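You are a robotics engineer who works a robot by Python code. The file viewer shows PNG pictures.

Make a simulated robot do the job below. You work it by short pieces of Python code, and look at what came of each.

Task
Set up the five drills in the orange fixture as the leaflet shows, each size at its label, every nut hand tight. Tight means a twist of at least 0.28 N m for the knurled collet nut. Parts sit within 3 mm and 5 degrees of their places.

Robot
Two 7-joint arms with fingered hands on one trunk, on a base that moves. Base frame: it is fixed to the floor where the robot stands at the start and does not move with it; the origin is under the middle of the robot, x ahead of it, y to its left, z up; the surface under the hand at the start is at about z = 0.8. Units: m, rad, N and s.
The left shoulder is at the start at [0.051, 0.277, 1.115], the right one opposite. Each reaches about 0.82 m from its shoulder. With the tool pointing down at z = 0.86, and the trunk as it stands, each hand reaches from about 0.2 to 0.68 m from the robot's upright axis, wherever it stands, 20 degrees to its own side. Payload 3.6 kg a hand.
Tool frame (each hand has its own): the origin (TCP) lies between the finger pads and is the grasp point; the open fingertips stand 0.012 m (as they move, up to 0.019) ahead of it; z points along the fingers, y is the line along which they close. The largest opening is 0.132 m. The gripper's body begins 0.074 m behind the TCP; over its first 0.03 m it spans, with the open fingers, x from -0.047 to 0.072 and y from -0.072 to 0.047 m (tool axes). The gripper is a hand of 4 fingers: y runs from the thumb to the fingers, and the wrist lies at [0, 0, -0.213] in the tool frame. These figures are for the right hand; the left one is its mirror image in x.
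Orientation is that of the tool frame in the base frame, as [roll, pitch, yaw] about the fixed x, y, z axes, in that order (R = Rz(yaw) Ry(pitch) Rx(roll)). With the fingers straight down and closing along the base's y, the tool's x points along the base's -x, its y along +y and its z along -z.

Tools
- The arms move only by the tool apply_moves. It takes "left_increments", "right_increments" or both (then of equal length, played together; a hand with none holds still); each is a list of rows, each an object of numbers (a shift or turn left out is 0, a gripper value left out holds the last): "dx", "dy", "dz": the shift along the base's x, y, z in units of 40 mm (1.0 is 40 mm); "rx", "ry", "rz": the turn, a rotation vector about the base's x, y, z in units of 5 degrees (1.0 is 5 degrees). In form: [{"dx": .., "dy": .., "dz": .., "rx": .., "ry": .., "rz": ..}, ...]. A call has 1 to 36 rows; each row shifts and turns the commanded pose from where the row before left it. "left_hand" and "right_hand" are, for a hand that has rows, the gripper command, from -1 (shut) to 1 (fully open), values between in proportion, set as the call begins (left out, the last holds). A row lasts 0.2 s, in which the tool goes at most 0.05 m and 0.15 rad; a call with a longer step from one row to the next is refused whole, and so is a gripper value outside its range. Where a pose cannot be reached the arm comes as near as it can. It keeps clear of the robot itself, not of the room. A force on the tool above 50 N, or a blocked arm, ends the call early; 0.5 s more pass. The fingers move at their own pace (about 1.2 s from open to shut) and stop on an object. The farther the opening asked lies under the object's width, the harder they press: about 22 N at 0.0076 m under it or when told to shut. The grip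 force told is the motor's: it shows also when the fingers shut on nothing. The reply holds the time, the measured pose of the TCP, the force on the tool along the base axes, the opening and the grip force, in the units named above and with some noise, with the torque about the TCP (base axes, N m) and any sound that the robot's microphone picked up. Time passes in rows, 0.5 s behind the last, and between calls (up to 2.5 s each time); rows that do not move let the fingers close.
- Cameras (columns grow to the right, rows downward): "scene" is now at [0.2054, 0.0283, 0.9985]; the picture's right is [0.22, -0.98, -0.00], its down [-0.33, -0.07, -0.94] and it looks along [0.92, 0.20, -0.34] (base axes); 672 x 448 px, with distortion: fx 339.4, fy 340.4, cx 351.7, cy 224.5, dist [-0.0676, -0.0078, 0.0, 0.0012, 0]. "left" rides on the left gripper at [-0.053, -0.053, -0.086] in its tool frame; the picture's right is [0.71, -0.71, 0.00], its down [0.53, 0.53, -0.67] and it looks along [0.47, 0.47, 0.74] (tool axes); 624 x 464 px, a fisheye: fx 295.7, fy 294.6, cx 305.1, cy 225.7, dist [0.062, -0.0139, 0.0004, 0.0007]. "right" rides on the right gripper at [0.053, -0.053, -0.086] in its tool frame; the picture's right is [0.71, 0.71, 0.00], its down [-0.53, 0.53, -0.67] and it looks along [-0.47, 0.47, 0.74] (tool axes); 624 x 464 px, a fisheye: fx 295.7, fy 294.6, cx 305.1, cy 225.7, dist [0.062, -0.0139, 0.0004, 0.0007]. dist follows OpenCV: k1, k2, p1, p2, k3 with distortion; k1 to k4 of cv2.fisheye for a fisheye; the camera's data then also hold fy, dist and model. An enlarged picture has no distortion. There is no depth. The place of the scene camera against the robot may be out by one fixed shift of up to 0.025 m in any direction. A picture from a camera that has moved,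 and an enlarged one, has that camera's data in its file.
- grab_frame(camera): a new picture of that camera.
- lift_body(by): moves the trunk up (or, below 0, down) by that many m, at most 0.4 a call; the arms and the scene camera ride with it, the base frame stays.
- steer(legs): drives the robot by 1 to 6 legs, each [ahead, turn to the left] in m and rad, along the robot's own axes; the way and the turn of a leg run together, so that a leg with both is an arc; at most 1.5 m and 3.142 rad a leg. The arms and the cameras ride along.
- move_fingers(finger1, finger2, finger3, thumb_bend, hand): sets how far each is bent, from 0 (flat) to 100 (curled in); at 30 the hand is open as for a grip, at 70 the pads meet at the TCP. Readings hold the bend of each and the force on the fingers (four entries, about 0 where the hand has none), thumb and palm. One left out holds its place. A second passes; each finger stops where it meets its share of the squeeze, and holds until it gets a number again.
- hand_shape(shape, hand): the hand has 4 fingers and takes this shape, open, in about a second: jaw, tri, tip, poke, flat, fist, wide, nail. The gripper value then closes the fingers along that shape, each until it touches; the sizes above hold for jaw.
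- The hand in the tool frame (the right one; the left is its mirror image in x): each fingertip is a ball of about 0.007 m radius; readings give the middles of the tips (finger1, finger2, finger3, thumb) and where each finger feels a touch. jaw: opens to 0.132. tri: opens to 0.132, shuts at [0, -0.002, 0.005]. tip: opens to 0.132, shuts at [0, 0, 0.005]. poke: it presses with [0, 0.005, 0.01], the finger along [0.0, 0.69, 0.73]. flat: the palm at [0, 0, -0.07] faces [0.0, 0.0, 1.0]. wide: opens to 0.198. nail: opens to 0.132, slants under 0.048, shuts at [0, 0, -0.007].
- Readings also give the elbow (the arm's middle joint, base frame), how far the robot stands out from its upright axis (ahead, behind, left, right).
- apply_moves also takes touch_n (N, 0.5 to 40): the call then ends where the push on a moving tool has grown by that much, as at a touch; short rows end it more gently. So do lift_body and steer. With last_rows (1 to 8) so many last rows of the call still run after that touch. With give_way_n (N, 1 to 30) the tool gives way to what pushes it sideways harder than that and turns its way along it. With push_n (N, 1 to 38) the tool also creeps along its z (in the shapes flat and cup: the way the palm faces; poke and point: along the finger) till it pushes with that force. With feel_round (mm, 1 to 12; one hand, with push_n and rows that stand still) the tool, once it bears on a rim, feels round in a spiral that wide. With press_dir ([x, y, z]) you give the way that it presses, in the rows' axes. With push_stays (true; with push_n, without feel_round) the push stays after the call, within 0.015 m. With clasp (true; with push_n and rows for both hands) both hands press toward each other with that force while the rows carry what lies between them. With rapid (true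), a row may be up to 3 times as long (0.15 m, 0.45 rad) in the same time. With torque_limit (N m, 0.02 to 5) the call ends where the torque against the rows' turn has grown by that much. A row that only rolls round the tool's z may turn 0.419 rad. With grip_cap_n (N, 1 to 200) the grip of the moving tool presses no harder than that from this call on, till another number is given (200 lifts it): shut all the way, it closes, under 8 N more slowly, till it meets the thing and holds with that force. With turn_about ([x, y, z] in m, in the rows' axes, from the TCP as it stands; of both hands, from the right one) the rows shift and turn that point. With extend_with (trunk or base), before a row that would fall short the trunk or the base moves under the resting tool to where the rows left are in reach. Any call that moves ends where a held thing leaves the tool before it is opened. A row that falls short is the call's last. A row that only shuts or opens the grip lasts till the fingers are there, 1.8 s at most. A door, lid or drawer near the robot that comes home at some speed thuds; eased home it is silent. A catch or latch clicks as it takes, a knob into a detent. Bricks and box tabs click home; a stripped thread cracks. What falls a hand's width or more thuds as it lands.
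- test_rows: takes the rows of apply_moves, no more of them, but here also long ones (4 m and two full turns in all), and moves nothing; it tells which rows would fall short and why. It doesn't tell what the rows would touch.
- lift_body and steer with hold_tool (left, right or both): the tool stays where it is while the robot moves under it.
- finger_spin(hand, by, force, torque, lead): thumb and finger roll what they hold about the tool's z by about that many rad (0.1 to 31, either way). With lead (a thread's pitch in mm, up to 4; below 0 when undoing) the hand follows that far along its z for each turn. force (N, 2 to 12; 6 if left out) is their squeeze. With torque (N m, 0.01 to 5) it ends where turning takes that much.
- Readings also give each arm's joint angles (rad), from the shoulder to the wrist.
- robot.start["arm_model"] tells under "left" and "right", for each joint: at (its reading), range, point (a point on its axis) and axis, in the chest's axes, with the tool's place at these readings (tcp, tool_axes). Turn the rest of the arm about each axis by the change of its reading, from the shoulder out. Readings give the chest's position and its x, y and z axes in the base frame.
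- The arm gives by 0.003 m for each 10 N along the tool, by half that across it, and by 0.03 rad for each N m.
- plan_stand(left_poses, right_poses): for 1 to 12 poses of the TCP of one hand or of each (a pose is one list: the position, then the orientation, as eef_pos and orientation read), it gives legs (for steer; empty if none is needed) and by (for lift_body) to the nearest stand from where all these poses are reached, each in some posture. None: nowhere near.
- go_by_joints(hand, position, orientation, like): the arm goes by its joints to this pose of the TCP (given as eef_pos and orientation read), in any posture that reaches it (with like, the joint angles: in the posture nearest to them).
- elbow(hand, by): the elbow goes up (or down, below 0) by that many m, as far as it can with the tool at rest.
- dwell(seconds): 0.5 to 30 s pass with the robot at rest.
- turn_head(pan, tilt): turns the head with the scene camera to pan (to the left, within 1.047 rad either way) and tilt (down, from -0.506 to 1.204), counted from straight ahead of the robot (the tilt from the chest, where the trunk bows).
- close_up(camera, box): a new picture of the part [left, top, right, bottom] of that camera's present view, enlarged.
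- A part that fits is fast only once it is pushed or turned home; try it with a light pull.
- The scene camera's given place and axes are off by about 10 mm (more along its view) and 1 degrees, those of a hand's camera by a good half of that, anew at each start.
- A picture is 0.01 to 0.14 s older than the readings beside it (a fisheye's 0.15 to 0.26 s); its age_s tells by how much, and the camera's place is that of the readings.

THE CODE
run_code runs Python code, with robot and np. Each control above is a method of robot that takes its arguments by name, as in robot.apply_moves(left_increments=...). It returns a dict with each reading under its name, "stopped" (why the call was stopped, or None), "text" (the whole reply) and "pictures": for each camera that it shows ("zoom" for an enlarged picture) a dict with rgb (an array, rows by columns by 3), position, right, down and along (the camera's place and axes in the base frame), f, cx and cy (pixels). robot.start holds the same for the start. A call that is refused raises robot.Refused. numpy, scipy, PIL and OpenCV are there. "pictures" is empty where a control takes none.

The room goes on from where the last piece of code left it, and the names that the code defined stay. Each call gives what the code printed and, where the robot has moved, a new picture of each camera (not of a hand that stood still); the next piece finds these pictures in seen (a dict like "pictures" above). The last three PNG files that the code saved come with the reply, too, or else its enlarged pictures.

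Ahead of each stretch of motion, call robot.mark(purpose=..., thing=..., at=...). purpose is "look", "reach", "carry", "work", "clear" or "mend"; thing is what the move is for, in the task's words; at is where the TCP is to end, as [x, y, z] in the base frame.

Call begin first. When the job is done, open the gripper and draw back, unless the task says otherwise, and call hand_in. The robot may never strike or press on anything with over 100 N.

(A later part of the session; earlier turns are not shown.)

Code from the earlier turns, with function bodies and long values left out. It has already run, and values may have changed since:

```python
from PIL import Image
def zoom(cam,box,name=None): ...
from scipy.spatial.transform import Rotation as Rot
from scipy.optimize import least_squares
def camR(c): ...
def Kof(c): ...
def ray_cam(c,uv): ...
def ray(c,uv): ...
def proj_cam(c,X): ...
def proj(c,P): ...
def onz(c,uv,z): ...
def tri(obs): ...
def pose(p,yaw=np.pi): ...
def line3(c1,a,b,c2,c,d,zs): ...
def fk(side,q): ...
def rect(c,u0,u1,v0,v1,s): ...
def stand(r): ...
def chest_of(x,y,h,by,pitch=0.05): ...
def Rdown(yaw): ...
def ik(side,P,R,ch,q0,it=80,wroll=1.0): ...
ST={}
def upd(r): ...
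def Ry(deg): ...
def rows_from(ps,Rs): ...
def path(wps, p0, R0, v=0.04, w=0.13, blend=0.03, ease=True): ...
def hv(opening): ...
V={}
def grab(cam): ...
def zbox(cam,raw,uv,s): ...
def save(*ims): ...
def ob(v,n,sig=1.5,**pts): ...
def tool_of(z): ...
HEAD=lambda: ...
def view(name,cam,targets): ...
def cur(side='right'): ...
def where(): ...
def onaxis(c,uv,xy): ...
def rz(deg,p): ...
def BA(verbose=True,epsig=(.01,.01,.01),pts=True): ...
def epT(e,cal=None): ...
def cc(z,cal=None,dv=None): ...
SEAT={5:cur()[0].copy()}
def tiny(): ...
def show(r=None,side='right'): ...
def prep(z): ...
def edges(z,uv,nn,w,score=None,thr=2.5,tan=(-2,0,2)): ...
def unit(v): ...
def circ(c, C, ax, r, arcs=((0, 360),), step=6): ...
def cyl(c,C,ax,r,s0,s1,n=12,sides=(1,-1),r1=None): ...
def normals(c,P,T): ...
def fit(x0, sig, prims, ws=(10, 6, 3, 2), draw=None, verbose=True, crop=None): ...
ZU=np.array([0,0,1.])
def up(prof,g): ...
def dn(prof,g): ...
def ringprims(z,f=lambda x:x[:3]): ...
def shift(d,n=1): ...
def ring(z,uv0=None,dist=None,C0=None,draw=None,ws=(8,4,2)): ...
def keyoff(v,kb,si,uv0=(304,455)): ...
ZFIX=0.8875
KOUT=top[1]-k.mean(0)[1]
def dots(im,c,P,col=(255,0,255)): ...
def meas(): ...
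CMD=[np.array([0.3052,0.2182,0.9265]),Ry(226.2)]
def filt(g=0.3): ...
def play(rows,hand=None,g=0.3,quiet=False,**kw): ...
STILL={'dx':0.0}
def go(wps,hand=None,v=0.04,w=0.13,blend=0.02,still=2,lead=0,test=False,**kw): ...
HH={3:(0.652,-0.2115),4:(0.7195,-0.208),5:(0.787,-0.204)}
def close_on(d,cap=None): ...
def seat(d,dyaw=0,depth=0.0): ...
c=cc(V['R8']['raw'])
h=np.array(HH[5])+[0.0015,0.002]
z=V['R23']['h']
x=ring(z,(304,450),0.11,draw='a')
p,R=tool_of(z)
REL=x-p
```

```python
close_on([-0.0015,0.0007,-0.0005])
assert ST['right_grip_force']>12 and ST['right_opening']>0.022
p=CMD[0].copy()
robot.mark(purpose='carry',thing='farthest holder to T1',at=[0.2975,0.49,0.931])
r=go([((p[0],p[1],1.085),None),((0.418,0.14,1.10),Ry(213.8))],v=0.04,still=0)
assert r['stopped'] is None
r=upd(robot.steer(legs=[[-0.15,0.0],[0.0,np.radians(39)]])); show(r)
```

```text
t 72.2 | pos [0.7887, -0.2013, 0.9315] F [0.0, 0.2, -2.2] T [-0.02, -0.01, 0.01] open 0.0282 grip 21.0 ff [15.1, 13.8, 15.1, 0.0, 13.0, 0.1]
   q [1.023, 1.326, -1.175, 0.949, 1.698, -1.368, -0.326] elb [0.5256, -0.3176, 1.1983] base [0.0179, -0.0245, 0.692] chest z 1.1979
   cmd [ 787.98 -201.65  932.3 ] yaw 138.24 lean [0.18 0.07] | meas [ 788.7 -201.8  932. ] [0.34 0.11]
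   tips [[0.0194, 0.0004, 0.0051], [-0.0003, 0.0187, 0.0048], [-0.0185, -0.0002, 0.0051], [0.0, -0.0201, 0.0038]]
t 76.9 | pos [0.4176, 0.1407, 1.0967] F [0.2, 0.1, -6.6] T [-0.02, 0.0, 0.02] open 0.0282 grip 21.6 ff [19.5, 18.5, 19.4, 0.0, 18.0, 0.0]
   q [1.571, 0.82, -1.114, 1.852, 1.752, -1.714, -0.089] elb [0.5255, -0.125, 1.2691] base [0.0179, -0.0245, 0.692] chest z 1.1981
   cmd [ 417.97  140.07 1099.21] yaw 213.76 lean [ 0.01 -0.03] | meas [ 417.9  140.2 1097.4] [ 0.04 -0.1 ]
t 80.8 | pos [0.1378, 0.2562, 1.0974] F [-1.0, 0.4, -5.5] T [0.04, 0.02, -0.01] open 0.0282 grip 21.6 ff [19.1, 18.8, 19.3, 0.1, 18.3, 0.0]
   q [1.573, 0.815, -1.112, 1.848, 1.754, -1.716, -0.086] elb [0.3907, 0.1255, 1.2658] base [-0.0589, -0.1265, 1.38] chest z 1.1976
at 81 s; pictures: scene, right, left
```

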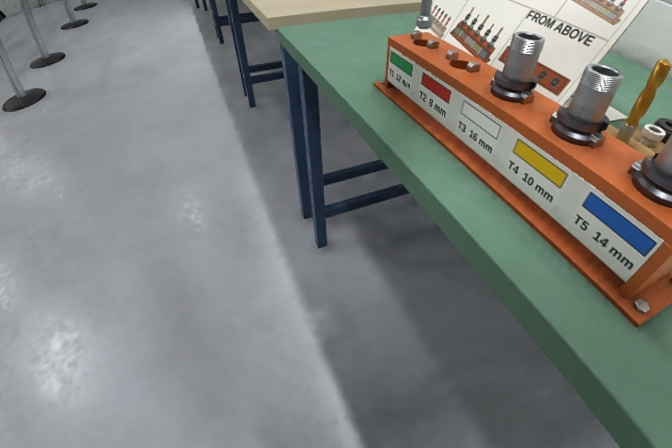

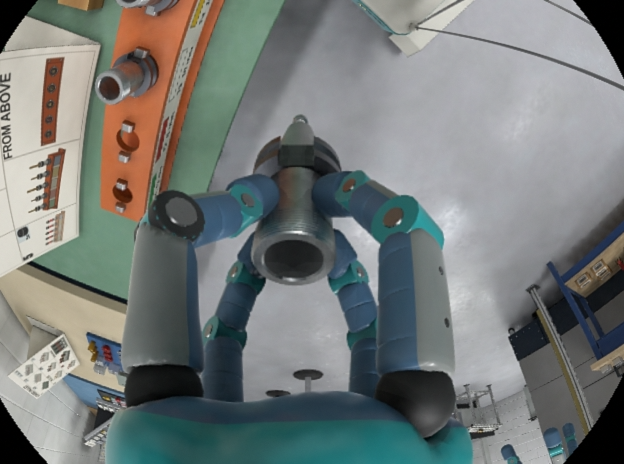

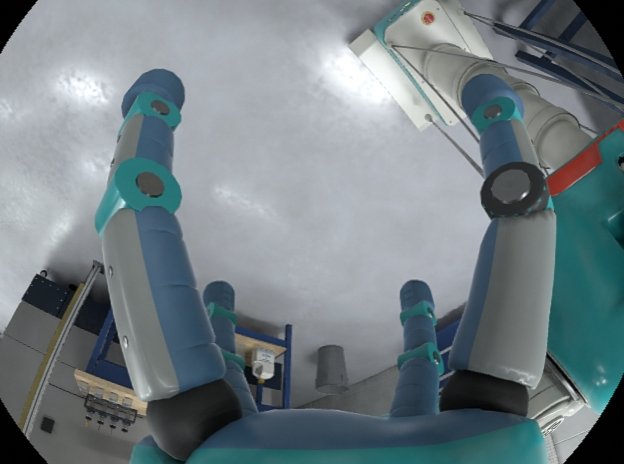

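```python
r=upd(robot.steer(legs=[[0.215,0.0],[0.0,np.radians(-27)]])); show(r)
CMD[0],CMD[1]=meas(); print(CMD[0],np.degrees(Rot.from_matrix(CMD[1]).as_euler('xyz')))
T=np.array([0.2978,0.4895])
wp=[((T[0],T[1],1.07),Ry(226.2)),((T[0],T[1],0.962),None)]
go(wp,v=0.035,test=True)
```

```text
t 84.5 | pos [0.3123, 0.3466, 1.0972] F [0.2, -0.3, -6.0] T [0.01, 0.02, 0.02] open 0.0282 grip 21.6 ff [19.3, 19.5, 20.3, 0.0, 19.0, 0.0]
   q [1.571, 0.817, -1.112, 1.85, 1.754, -1.716, -0.087] elb [0.4728, 0.1055, 1.2659] base [-0.0446, 0.1006, 0.891] chest z 1.1986
[0.3125 0.3453 1.0977] [-179.8397   -0.0827 -134.808 ]
11 rows: every row is in reach
at 84 s; pictures: scene, right, left
```

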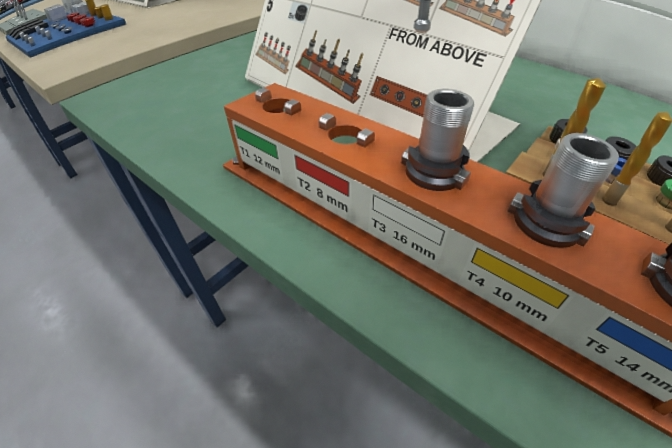

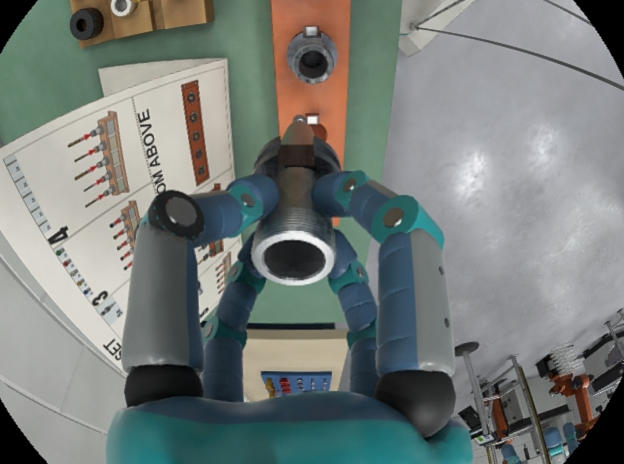

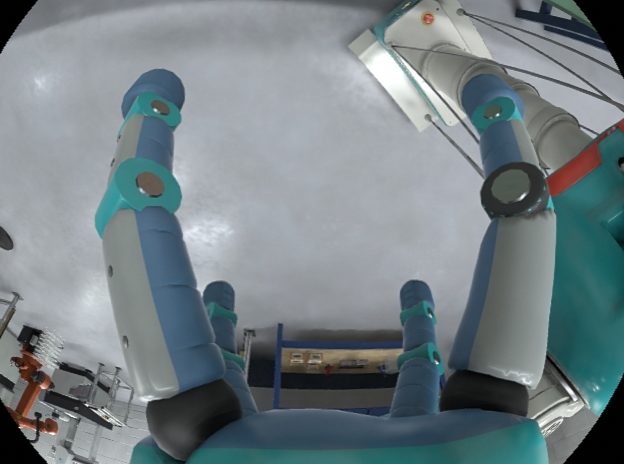

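```python
view('R24','right',{'T3':((312,60),104),'k':((312,125),104)})
z=V['R24']['T3']; x=ring(z,C0=onz(cc(z),proj(cc(z),[[0.303,0.31,0.949]])[0],0.949),draw='a'); print(x, onz(cc(z),proj(cc(z),x)[0],0.9495))
print(proj(cc(z),[[0.303,0.31,0.949]]))
```

```text
code39:30: RuntimeWarning: invalid value encountered in sqrt
  ca=rr/D; P.append(C+ax*s+rr*(ca*e1+sd*np.sqrt(1-ca*ca)*e2)); T.append(ax*sd)
   fit: n 71 of 71 med 0.81 inl 0.62
[0.3033 0.3109 0.9423] [0.3035 0.3095 0.9495]
[[316.8246 382.6726]]
at 84 s; pictures: a.png
```

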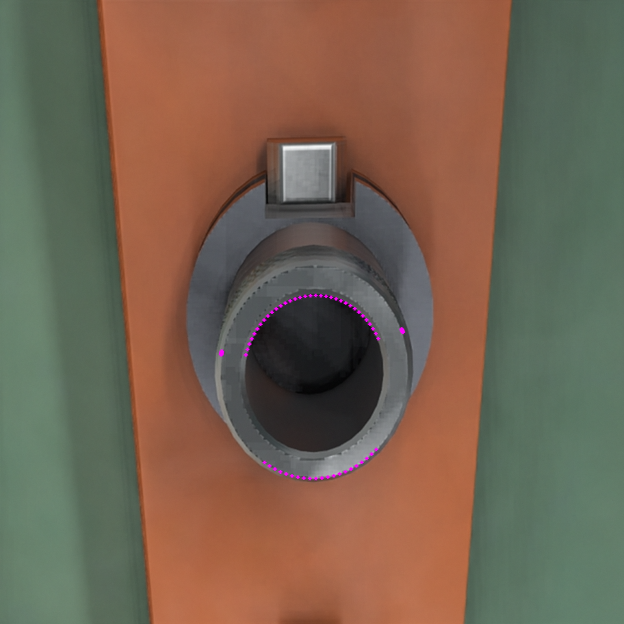

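```python
T=np.array([0.2985,0.489])
r=go([((T[0],T[1],1.06),Ry(226.2)),((T[0],T[1],0.962),None)],v=0.035)
view('R25','right',{'key':((300,130),120),'h':((300,215),200),'T2':((300,40),120)})
view('S25','scene',{'T1':((*T,0.91),110)})
save(V['R25']['key'],V['S25']['T1'])
```

```text
t 87.2 | pos [0.2983, 0.4888, 0.9609] F [0.0, -0.1, -6.2] T [-0.02, 0.01, 0.02] open 0.0281 grip 21.9 ff [19.2, 19.4, 20.4, 0.0, 18.7, 0.0]
   q [1.485, 0.34, -1.285, 1.161, 1.499, -1.52, -0.386] elb [0.3872, 0.2128, 1.1921] base [-0.0445, 0.1006, 0.893] chest z 1.2008
   cmd [298.34 488.62 961.93] yaw 226.24 lean [ 0.   -0.01] | meas [298.  487.7 961.8] [ 0.01 -0.03]
at 87 s; pictures: scene, right, a.png, b.png
```

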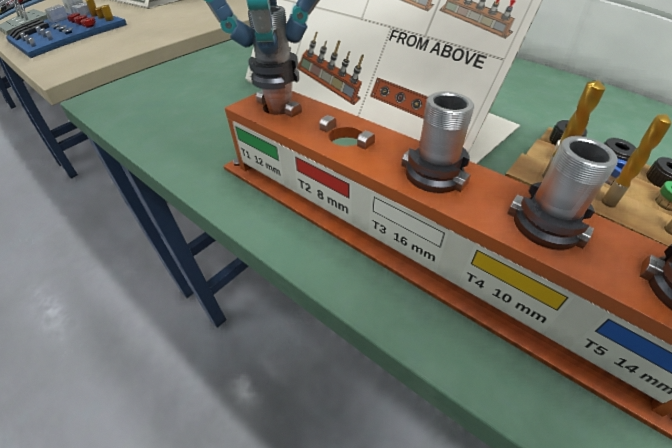

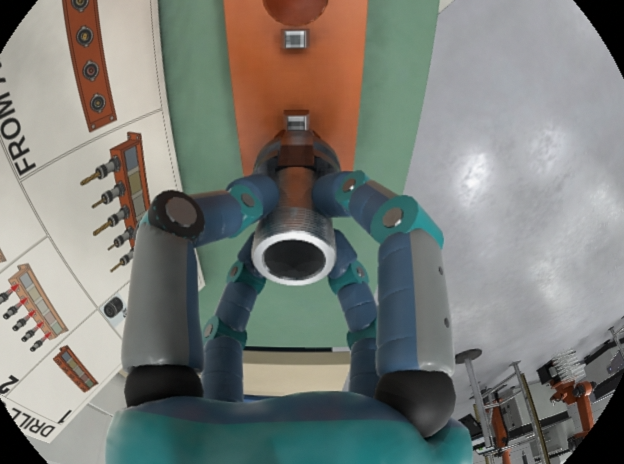

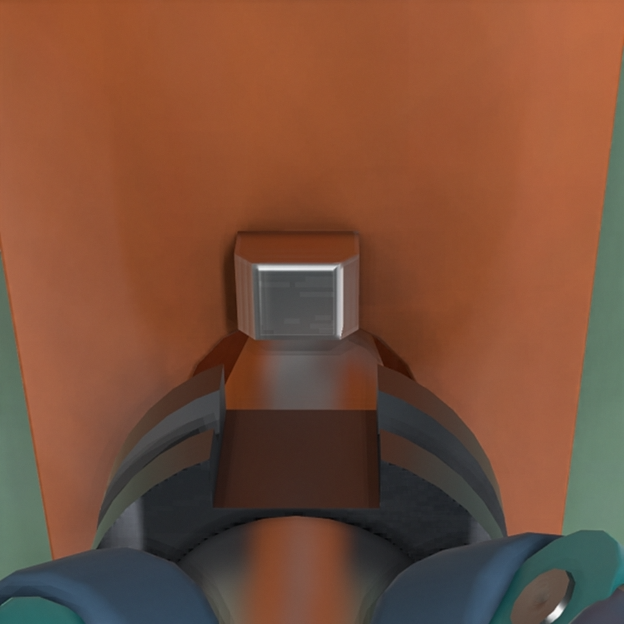

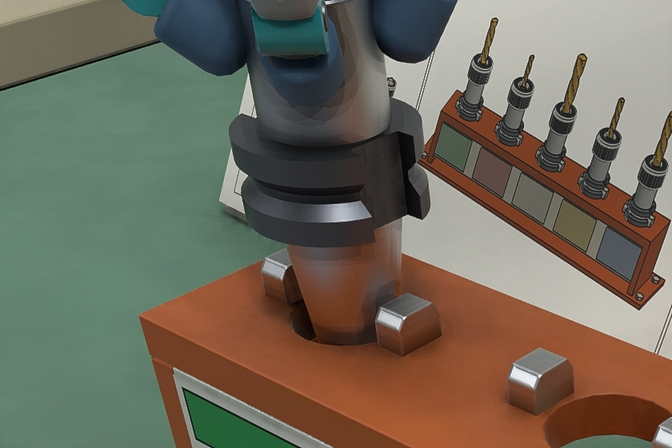

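```python
for v,kb,st_ in (('R18',[(229,288),(377,288)],[(216,484),(388,485)]),('R22',[(226,270),(373,270)],[(214,463),(386,463)]),('R21',[(238,246),(378,246)],[(218,462),(389,462)]),('R16',[(249,254),(389,254)],[(218,480),(391,481)]),('R20',[(238,210),(362,210)],[(219,510),(388,510)]),('R25',[(235,232),(360,232)],[(213,507),(381,507)])):
    z=V[v]['key']; c=cc(z); p,R=tool_of(z); k=onz(c,kb,ZFIX)
    d=ray(c,st_); s=c['position']+d*(0.01632/np.linalg.norm(d[0]-d[1]))
    print(v,'key rel',(k.mean(0)-p)*1000,'w',round(np.linalg.norm(k[0]-k[1])*1000,2),'slot top rel',(s.mean(0)-p)*1000)
d=keyoff('R25',[(235,232),(360,232)],[(225,410),(377,410)],uv0=(300,445))
tiny()
```

```text
R18 key rel [  0.2949 -24.8127 -40.2759] w 14.41 slot top rel [ -0.0317 -12.4835 -24.4487]
R22 key rel [  0.6899 -25.0467 -43.5352] w 14.53 slot top rel [  0.1836 -13.8634 -25.891 ]
R21 key rel [ -0.1584 -24.1142 -51.8896] w 14.54 slot top rel [ -0.2245 -13.6275 -26.5757]
R16 key rel [ -1.0701 -24.3461 -49.7888] w 14.39 slot top rel [ -0.2287 -13.2412 -24.0057]
R20 key rel [  1.219  -25.4874 -74.5966] w 14.6 slot top rel [ -0.2018 -14.3557 -25.6246]
R25 key rel [  1.9298 -23.2525 -74.1101] w 14.84 slot top rel [  0.636  -14.2043 -26.4832]
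   fit: n 71 of 71 med 0.23 inl 0.8
top [297.964  488.1313 978.6706] rel [ 0.3201  1.487  17.0605] key w 14.842129521939125 slot w 16.386190808491886 slot dir 1.5530692609281693 key dir 1.515335907895909
hole [298.8902 488.5075 887.5   ] axis [297.9691 488.0919 915.4494] need [  0.9212   0.4156 -27.9494]
at 87 s; pictures: t.png
```

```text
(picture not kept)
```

```python
KOUT+=0.0013
d=np.array([0.001,0.0017,-0.031])
robot.mark(purpose='work',thing='holder home in T1',at=list(CMD[0]+d))
r=seat(d)
view('R26','right',{'key':((300,140),120),'h':((300,215),200),'T2':((300,40),120)})
view('S26','scene',{'T1':((*T,0.9),90)})
save(V['R26']['key'],V['S26']['T1'])
```

```text
t 89.8 | pos [0.2987, 0.4906, 0.9312] F [-1.6, -2.6, -0.7] T [0.01, -0.01, -0.01] open 0.0282 grip 22.5 ff [20.9, 19.4, 20.8, 0.0, 19.5, 0.0]
   q [1.442, 0.304, -1.302, 1.105, 1.463, -1.478, -0.414] elb [0.3805, 0.2145, 1.1755] base [-0.0446, 0.1006, 0.891] chest z 1.1999
   >> ["stopped in row 10 (right hand): the force on the tool changed by as much as was asked; the commanded pose now lies on the row's line, as far along as the tool got"]
   cmd [299.34 490.4  931.68] yaw 226.26 lean [ 0.01 -0.03] | meas [299.3 490.6 931.7] [ 0.02 -0.09]
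at 90 s; pictures: scene, right, a.png, b.png
```

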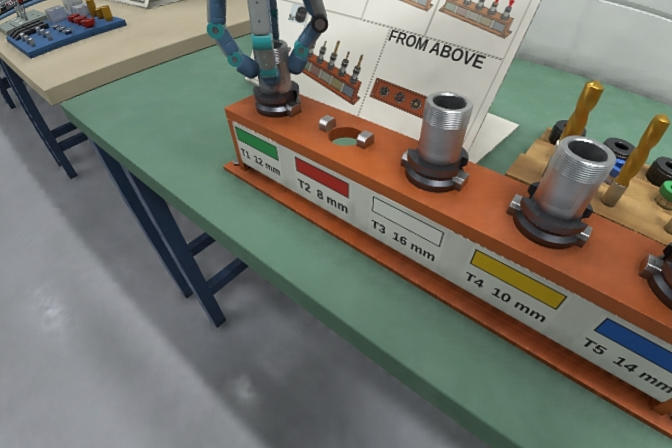

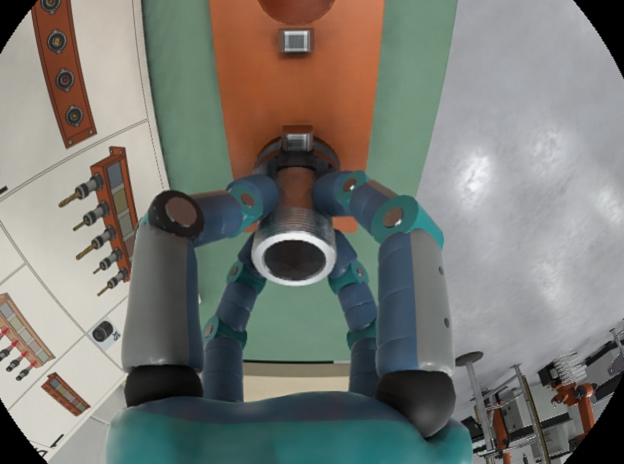

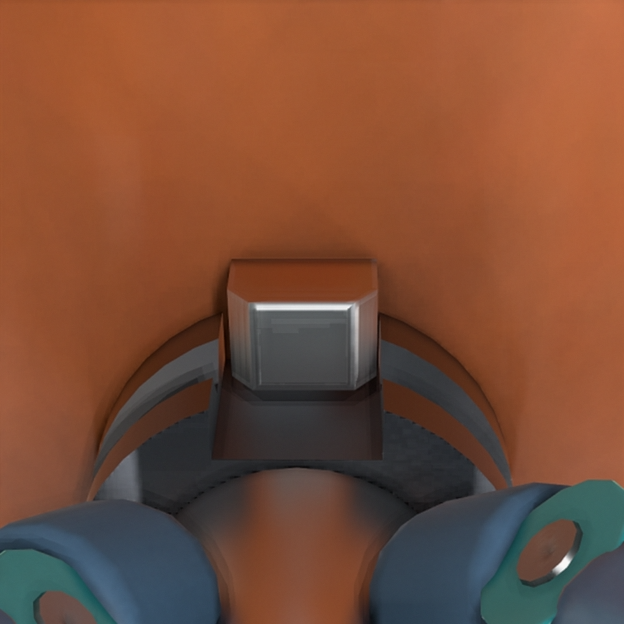

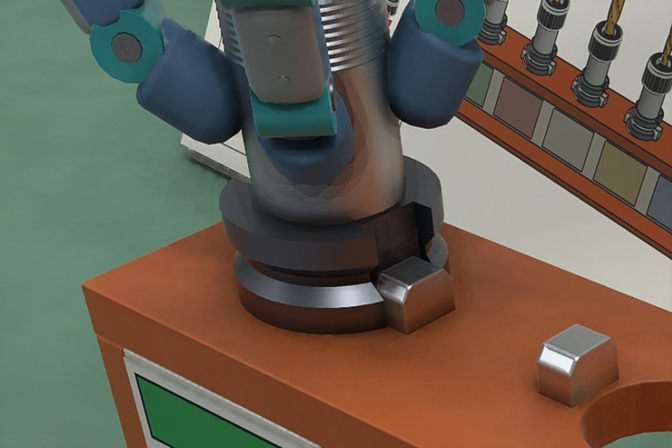

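```python
SEAT[1]=CMD[0].copy()
p=CMD[0].copy(); h=np.array([0.7205,-0.2055])
robot.mark(purpose='clear',thing='holder in T1',at=[p[0],p[1],0.98])
r=go([((p[0],p[1],0.975),None)],hand=hv(0.056),lead=2,v=0.03,blend=0.008,still=0,quiet=True)
robot.mark(purpose='reach',thing='last holder',at=[h[0],h[1],0.932])
r=go([((p[0]+0.01,p[1]-0.035,1.0),None),((0.39,0.25,1.01),Ry(200)),((h[0],h[1],1.0),Ry(138.2)),((h[0],h[1],0.932),None)])
view('R27','right',{'h':((300,215),200)})
z=V['R27']['h']; x=ring(z,(304,450),0.11,draw='a'); p,R=tool_of(z); REL=x-p; print('rel',REL*1000)
```

```text
t 98.6 | pos [0.7198, -0.2043, 0.931] F [0.2, 0.5, 0.6] T [-0.01, 0.02, -0.01] open 0.0567 grip 0.0 ff [0.1, 0.0, 0.0, 0.0, 0.0, 0.0]
   q [0.707, 1.829, -1.489, 1.065, 2.274, -1.072, -0.726] elb [0.4552, -0.2136, 1.2672] base [-0.0446, 0.1006, 0.891] chest z 1.1998
   cmd [ 720.24 -205.19  932.22] yaw 138.25 lean [-0.03 -0.02] | meas [ 719.6 -204.5  932.7] [-0.09 -0.07]
   fit: n 71 of 71 med 0.21 inl 0.77
rel [ 2.7945 -0.9793 16.603 ]
at 99 s; pictures: scene, right, a.png
```

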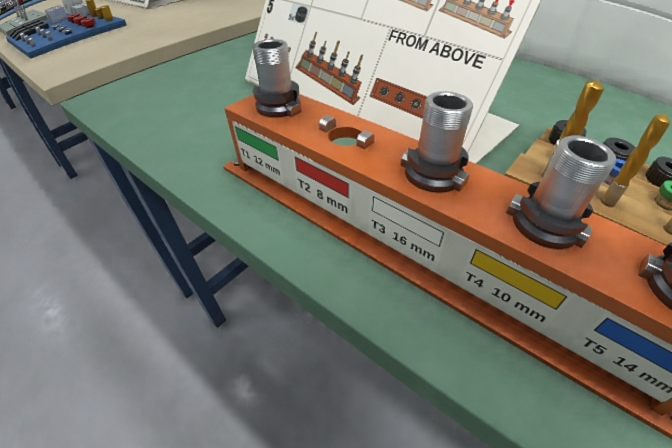

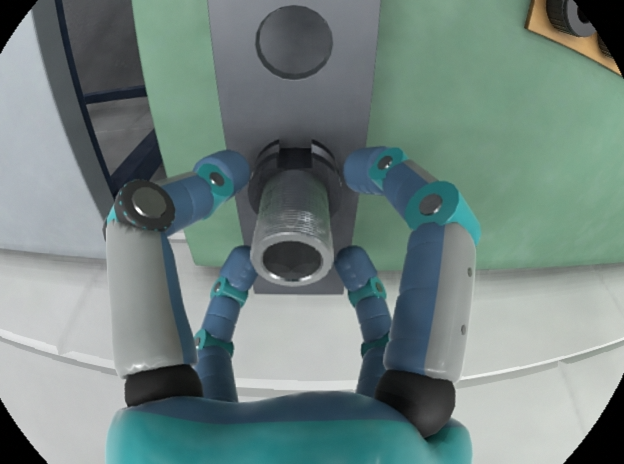

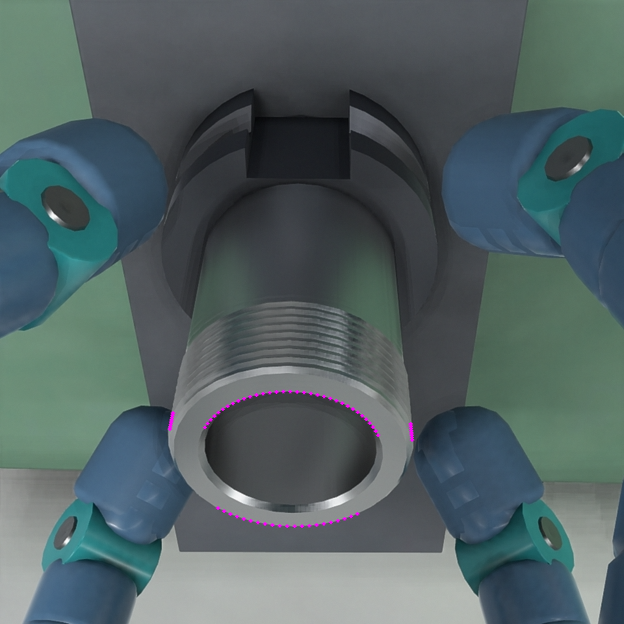

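```python
close_on([0.0015,-0.0011,0])
assert ST['right_grip_force']>12 and ST['right_opening']>0.022
p=CMD[0].copy(); T=np.array([0.3012,0.3995])
robot.mark(purpose='carry',thing='last holder to T2',at=[T[0],T[1],0.931])
r=go([((p[0],p[1],1.08),None),((T[0],T[1],1.085),Ry(226.2)),((T[0],T[1],0.962),None)],v=0.038)
view('R28','right',{'key':((300,130),120),'h':((300,215),200),'T3':((300,30),120)})
view('S28','scene',{'T2':((*T,0.91),110)})
save(V['R28']['key'],V['S28']['T2'])
```

```text
t 100.5 | pos [0.721, -0.2049, 0.9311] F [-0.8, -1.3, -1.1] T [0.0, 0.01, -0.01] open 0.0287 grip 15.4 ff [13.4, 13.6, 14.0, 0.0, 14.0, 0.0]
   q [0.705, 1.819, -1.487, 1.044, 2.278, -1.077, -0.733] elb [0.4559, -0.2135, 1.2629] base [-0.0446, 0.1006, 0.891] chest z 1.1998
   cmd [ 721.3  -205.9   931.99] yaw 138.31 lean [-0.06 -0.06] | meas [ 720.3 -205.   931.5] [-0.13 -0.15]
   tips [[0.0188, -0.0004, 0.0038], [0.0009, 0.0186, 0.005], [-0.0199, 0.0001, 0.0052], [-0.0001, -0.0207, 0.0058]]
t 106.7 | pos [0.3034, 0.4015, 0.9603] F [0.0, 0.5, -6.5] T [-0.02, 0.03, -0.05] open 0.0284 grip 21.9 ff [18.3, 19.1, 19.1, 0.0, 19.7, 0.0]
   q [1.365, 0.593, -1.229, 1.651, 1.45, -1.566, -0.171] elb [0.4501, 0.1521, 1.1798] base [-0.0446, 0.1006, 0.891] chest z 1.1992
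   cmd [301.9  399.8  961.95] yaw 226.14 lean [0.   0.09] | meas [303.5 400.5 961.8] [0.01 0.29]
at 107 s; pictures: scene, right, a.png, b.png
```

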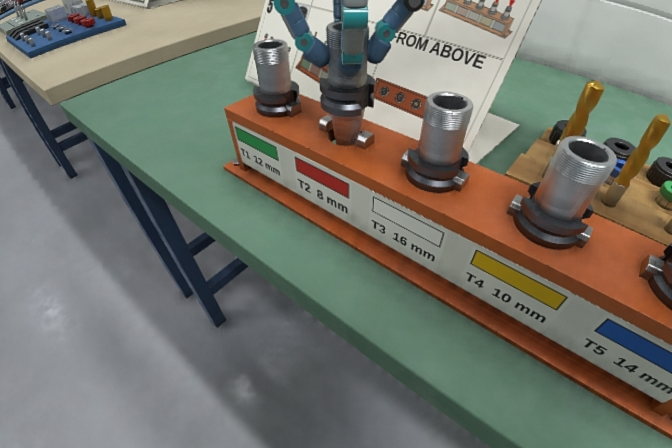

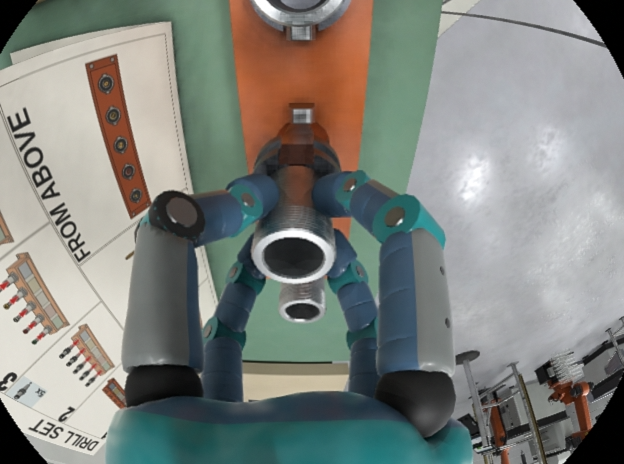

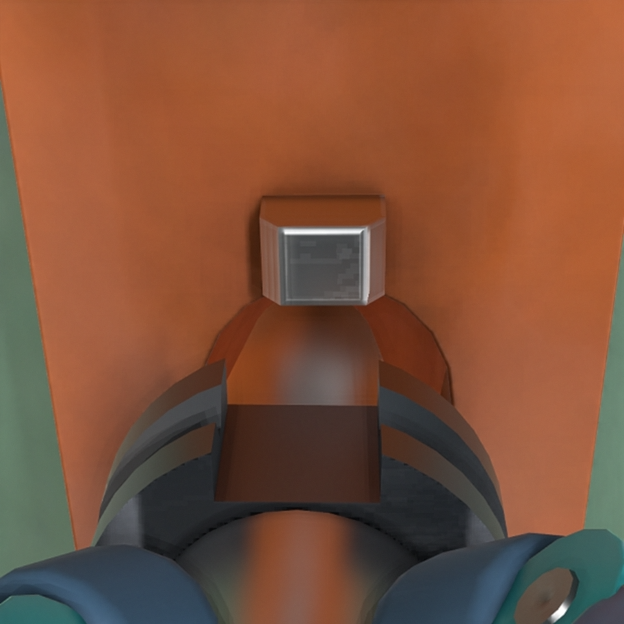

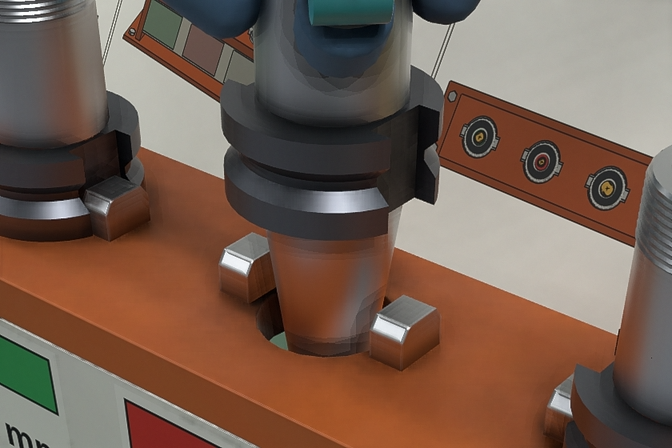

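```python
d=keyoff('R28',[(261,196),(385,196)],[(227,405),(378,406)],uv0=(300,440))
assert np.abs(d[:2]).max()<0.004
d=d+[0,-0.0004,-0.003]
robot.mark(purpose='work',thing='last holder home in T2',at=list(CMD[0]+d))
r=seat(d)
view('R29','right',{'key':((300,140),120),'h':((300,215),200),'T3':((300,30),120)})
view('S29','scene',{'T2':((*T,0.9),90)})
save(V['R29']['key'],V['S29']['T2'])
```

```text
fit: n 71 of 71 med 0.17 inl 0.77
top [304.1026 400.133  979.1301] rel [ 0.4675  0.6549 16.7367] key w 14.527242721087877 slot w 16.26880394487844 slot dir 0.6613608901220637 key dir 1.0362053377269853
hole [301.5944 398.9496 887.5   ] axis [303.6341 400.7032 915.9089] need [ -2.0397  -1.7535 -28.4089]
t 108.9 | pos [0.3009, 0.3994, 0.94] F [-0.6, 1.1, -5.7] T [0.02, 0.03, -0.04] open 0.0286 grip 21.6 ff [19.4, 19.2, 19.8, 0.0, 21.5, 0.0]
   q [1.337, 0.581, -1.262, 1.649, 1.417, -1.525, -0.166] elb [0.4475, 0.1477, 1.171] base [-0.0446, 0.1006, 0.891] chest z 1.202
   >> ["stopped in row 8 (right hand): the force on the tool changed by as much as was asked; the commanded pose now lies on the row's line, as far along as the tool got"]
   cmd [300.09 398.06 940.64] yaw 226.13 lean [0.03 0.16] | meas [300.7 399.  940.6] [0.09 0.32]
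at 109 s; pictures: scene, right, a.png, b.png
```

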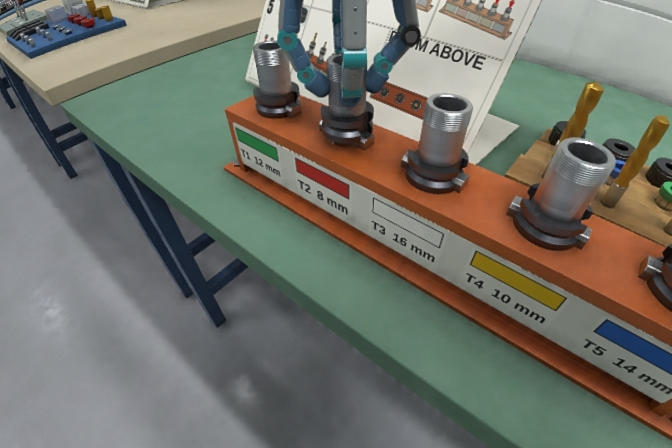

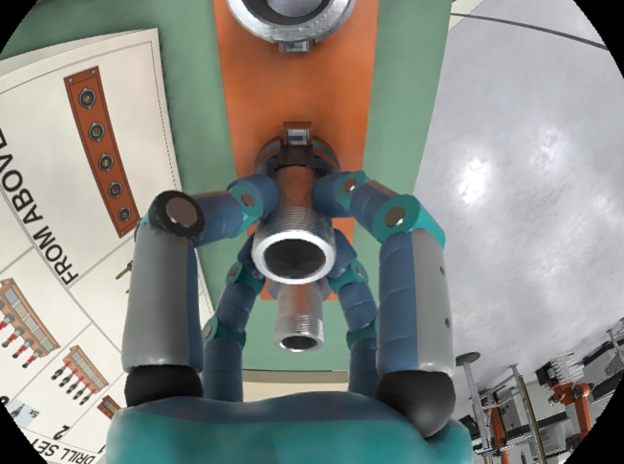

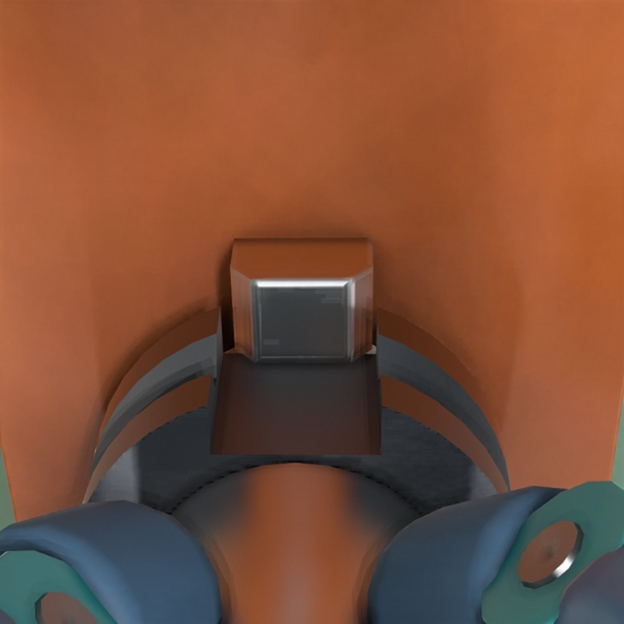

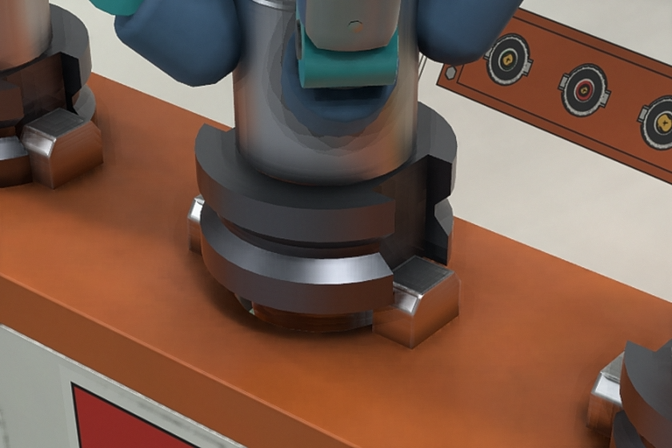

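```python
r=play(shift([-0.0003,0.0011,0.0005])+shift([0,0,-0.015],6)+[STILL],touch_n=11)
view('R30','right',{'key':((300,140),120),'h':((300,215),200),'T3':((300,30),120)})
view('S30','scene',{'T2':((*T,0.9),90)})
save(V['R30']['key'],V['S30']['T2'])
```

```text
t 110.9 | pos [0.3003, 0.401, 0.9309] F [-0.4, -0.6, -1.5] T [0.06, -0.02, 0.01] open 0.0284 grip 22.0 ff [20.1, 20.4, 19.9, 0.1, 22.4, 0.0]
   q [1.325, 0.572, -1.271, 1.634, 1.401, -1.515, -0.175] elb [0.4452, 0.1491, 1.1696] base [-0.0446, 0.1006, 0.891] chest z 1.202
   >> ["stopped in row 8 (right hand): the force on the tool changed by as much as was asked; the commanded pose now lies on the row's line, as far along as the tool got"]
   cmd [300.06 399.64 931.22] yaw 226.11 lean [0.04 0.2 ] | meas [300.7 400.8 931.2] [0.07 0.3 ]
at 111 s; pictures: scene, right, a.png, b.png
```

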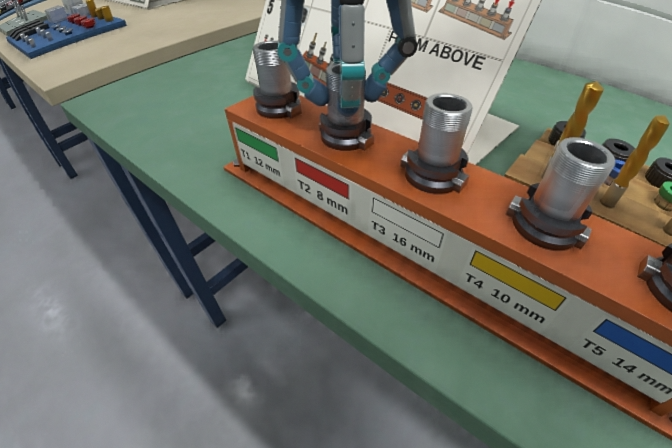

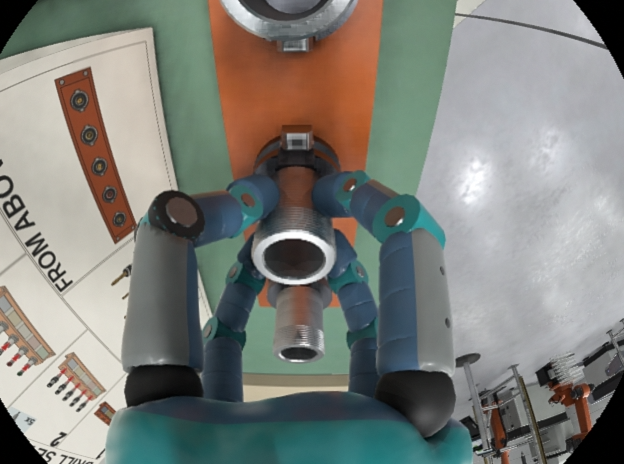

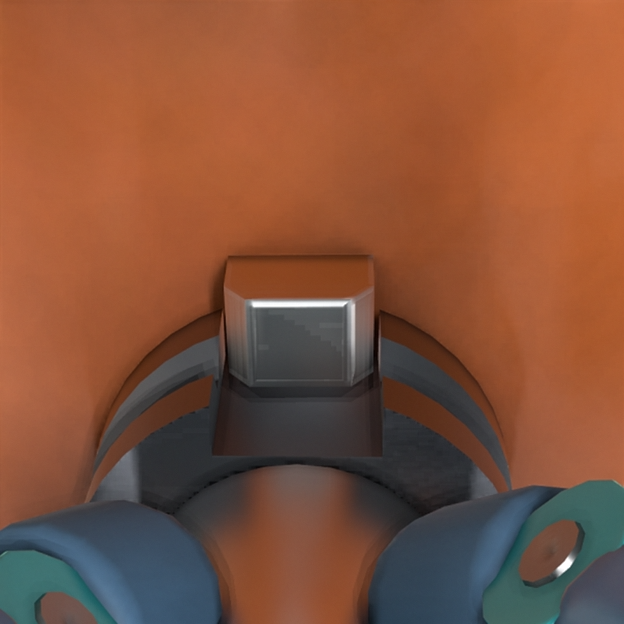

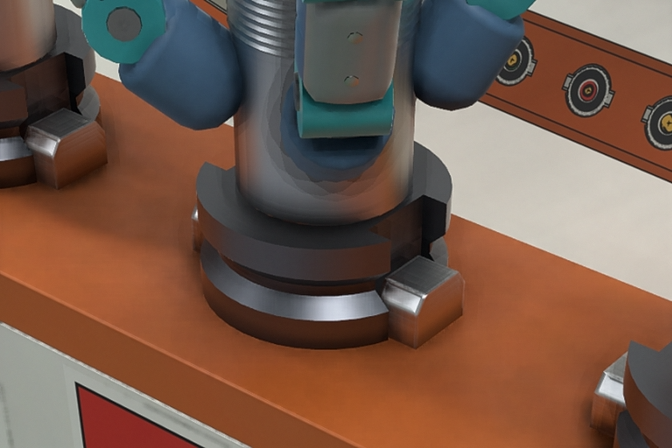

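```python
SEAT[2]=CMD[0].copy()
TS={5:np.array([0.3082,0.1299]),4:np.array([0.3058,0.2199]),3:np.array([0.3034,0.3098]),2:np.array([0.3010,0.3998]),1:np.array([0.2986,0.4898])}; ZT=0.9495
p=CMD[0].copy(); g=np.array([0.5185,0.117])
robot.mark(purpose='clear',thing='holder in T2',at=[p[0],p[1],0.98])
r=go([((p[0],p[1],0.975),None)],hand=hv(0.048),lead=2,v=0.03,blend=0.008,still=0,quiet=True)
robot.mark(purpose='reach',thing='green collet',at=[g[0],g[1],0.841])
upd(robot.turn_head(pan=-0.62,tilt=0.55))
wp=[((p[0]+0.015,p[1]-0.03,0.995),None),((0.40,0.24,0.995),None),((g[0],g[1],0.985),Ry(226.0)),((g[0],g[1],0.875),None)]
t=robot.test_rows(right_increments=rows_from(*path(wp,CMD[0],CMD[1],0.035,0.13,0.02)))
print(t['text'].split('\n')[0]); assert 'every row' in t['text']
r=go(wp,v=0.035)
view('R31','right',{'g':((g[0],g[1],0.84),104),'red':((0.483,0.0995,0.835),104),'y':((0.519,0.057,0.84),104),'all':((300,150),330),'n':((0.588,0.118,0.83),104)})
view('S31','scene',{'g':((0.51,0.11,0.86),110),'hand':((0.5185,0.117,0.93),170)})
save(V['R31']['g'],V['R31']['red'],V['S31']['hand'])
```

```text
every row is in reach
t 118.1 | pos [0.5197, 0.1175, 0.8739] F [-0.4, -0.4, -0.3] T [-0.03, 0.02, -0.02] open 0.0478 grip 0.1 ff [0.0, 0.0, 0.0, 0.0, 0.1, 0.0]
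   q [0.808, 1.508, -1.194, 1.983, 1.417, -1.145, -0.782] elb [0.4953, -0.1436, 1.2119] base [-0.0446, 0.1006, 0.891] chest z 1.2036
   cmd [518.63 116.95 874.85] yaw 226.02 lean [0.03 0.08] | meas [518.9 116.8 874.5] [0.11 0.26]
at 118 s; pictures: scene, right, a.png, b.png, c.png
```

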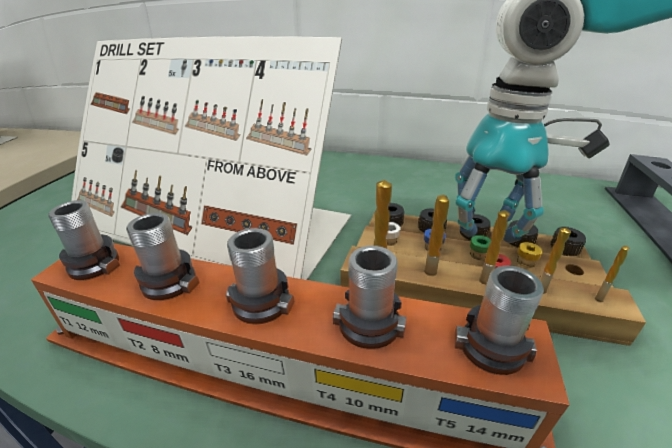

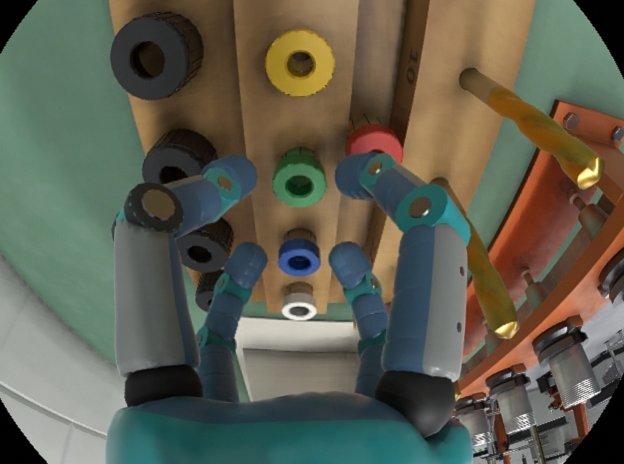

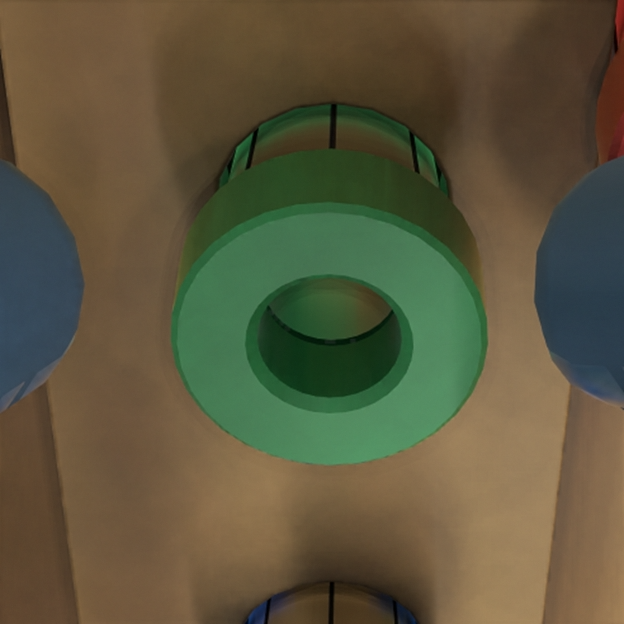

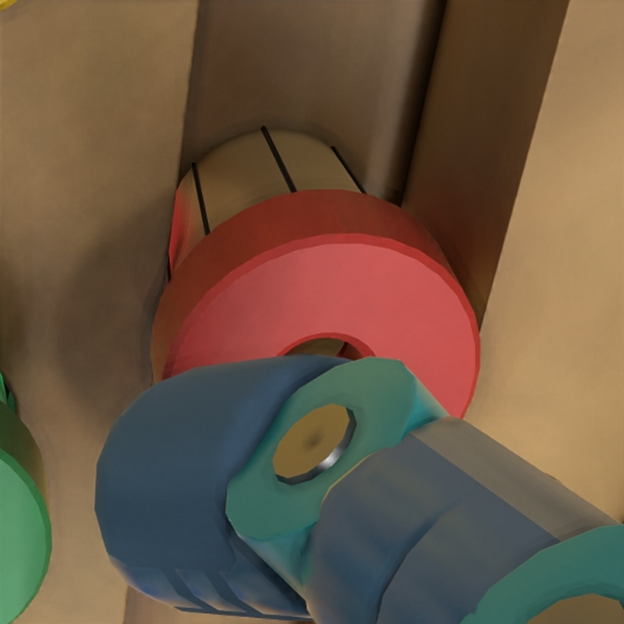

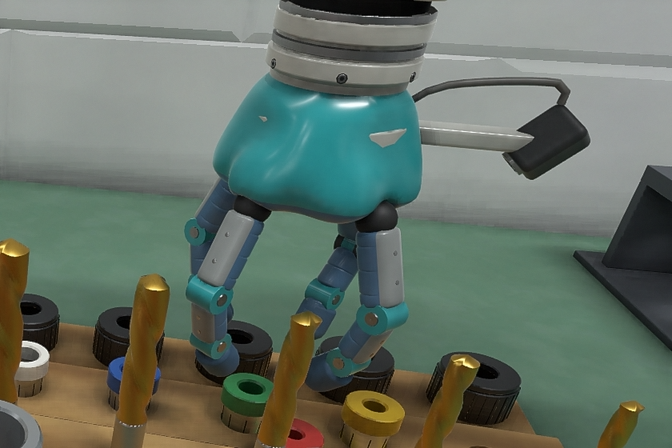

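```python
z=V['R31']['g']; c=cc(z); p,R=tool_of(z)
ZC=0.8405
print(onz(c,[(178,335),(481,335),(172,320),(488,320),(246,343),(413,343),(258,338),(401,338),(330,464),(330,212)],ZC))
C0=onz(c,(330,340),ZC)
x=fit([*C0,0.0131,0.0072,0.0137,0.009],[.01,.01,1e-6,.002,.002,.002,.003],[(z,lambda x,c:circ(c,x[:3],ZU,x[3],arcs=((-60,61),(135,226)))),(z,lambda x,c:circ(c,x[:3],ZU,x[4],arcs=((-40,41),(80,281)))),
   (z,lambda x,c:cyl(c,x[:3],ZU,x[5],-0.001,-0.007)),(z,lambda x,c:circ(c,x[:3]-[0,0,x[6]],ZU,x[5],arcs=((-60,61),)))],ws=(8,5,3,2),draw='a')
print('green',x*1000,'rel',(x[:3]-p)*1000); GX=x
z=V['R31']['y']; c=cc(z); C0=onz(c,proj(c,[[0.519,0.057,0.84]])[0],ZC); save(Image.open('a.png').__array__(),z,V['R31']['all'])
c=cc(V['R31']['red']); print('red top edge pts',onz(c,[(340,243),(472,370),(175,360),(250,267),(430,280)],ZC))
for zz in (0.830,0.835,0.838): print('drill block edge',zz,onz(c,[(570,0),(481,330)],zz))
for zz in (0.804,0.806,0.808): print('drill block foot',zz,onz(c,[(445,0),(402,205)],zz))
for zz in (0.818,0.82): print('collet block edge',zz,onz(c,[(198,0),(175,200)],zz))
```

```text
[[0.5304 0.1182 0.8405]
 [0.5041 0.1176 0.8405]
 [0.5308 0.1167 0.8405]
 [0.5036 0.116  0.8405]
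 [0.5245 0.1189 0.8405]
 [0.51   0.1186 0.8405]
 [0.5235 0.1184 0.8405]
 [0.5111 0.1181 0.8405]
 [0.5171 0.1322 0.8405]
 [0.5173 0.1058 0.8405]]
   fit: n 130 of 130 med 0.24 inl 0.88
green [517.3176 119.0475 840.5     13.2414   7.2969  13.6911   9.8166] rel [ -0.8366   2.8967 -33.5678]
Traceback (most recent call last):
  File "code68", line 9, in <module>
    z=V['R31']['y']; c=cc(z); C0=onz(c,proj(c,[[0.519,0.057,0.84]])[0],ZC); save(Image.open('a.png').__array__(),z,V['R31']['all'])
                                                                                 ^^^^^^^^^^^^^^^^^^^^^^^^^^^^^
AttributeError: 'PngImageFile' object has no attribute '__array__'
at 118 s; pictures: a.png
```

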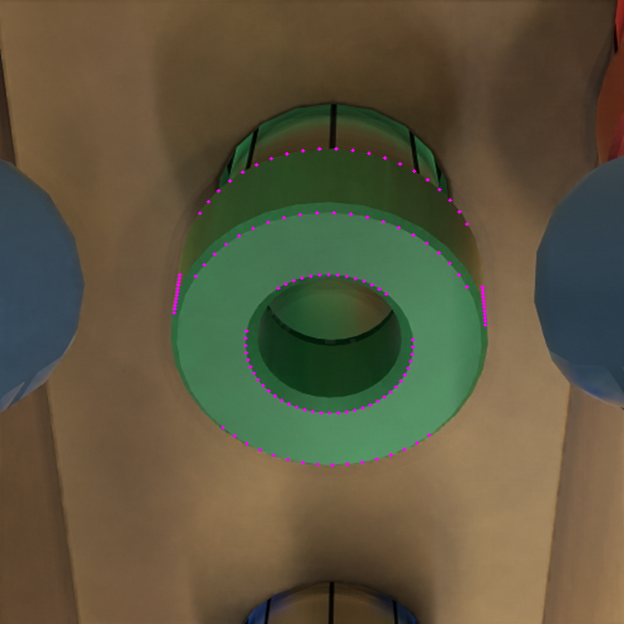

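```python
c=cc(V['R31']['red']); e=onz(c,[(340,243),(472,370),(175,360),(250,267),(430,280)],ZC)
s=least_squares(lambda x:np.linalg.norm(e[:,:2]-x[:2],axis=1)-x[2],[0.483,0.1,0.013]); print('red',s.x)
for zz in (0.830,0.835,0.838): print('drill block edge',zz,onz(c,[(570,0),(481,330)],zz))
for zz in (0.804,0.806,0.808): print('drill block foot',zz,onz(c,[(445,0),(402,205)],zz))
for zz in (0.818,0.82): print('collet block edge',zz,onz(c,[(198,0),(175,200)],zz))
print('block corner',tri([(cc(V['R4']['stand']),(229,432)),(cc(V['R0']['r1']),(190,172)),(cc(V['S8']['standR']),(613,398))]))
print('block corner front',tri([(cc(V['R4']['stand']),(276,322)),(cc(V['R0']['r1']),(259,101))]))
print('collet block corner',tri([(cc(V['R4']['stand']),(193,468)),(cc(V['R0']['r1']),(157,190))]))
save(V['R31']['all'],V['S31']['g'])
```

```text
red [0.4815 0.1011 0.0131]
drill block edge 0.83 [[0.4647 0.072  0.83  ]
 [0.4645 0.1006 0.83  ]]
drill block edge 0.835 [[0.4666 0.0705 0.835 ]
 [0.4664 0.0981 0.835 ]]
drill block edge 0.838 [[0.4677 0.0697 0.838 ]
 [0.4676 0.0966 0.838 ]]
drill block foot 0.804 [[0.4667 0.0798 0.804 ]
 [0.4664 0.0998 0.804 ]]
drill block foot 0.806 [[0.4673 0.0792 0.806 ]
 [0.467  0.099  0.806 ]]
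drill block foot 0.808 [[0.4679 0.0786 0.808 ]
 [0.4677 0.0982 0.808 ]]
collet block edge 0.818 [[0.4925 0.0761 0.818 ]
 [0.4924 0.094  0.818 ]]
collet block edge 0.82 [[0.4928 0.0755 0.82  ]
 [0.4927 0.0931 0.82  ]]
block corner (array([ 0.4699, -0.0402,  0.8358]), [0.5, 0.2, 0.3])
block corner front (array([ 0.4202, -0.041 ,  0.8342]), [0.3, 0.3])
collet block corner (array([ 0.4951, -0.0413,  0.8171]), [0.4, 0.4])
at 118 s; pictures: a.png, b.png
```

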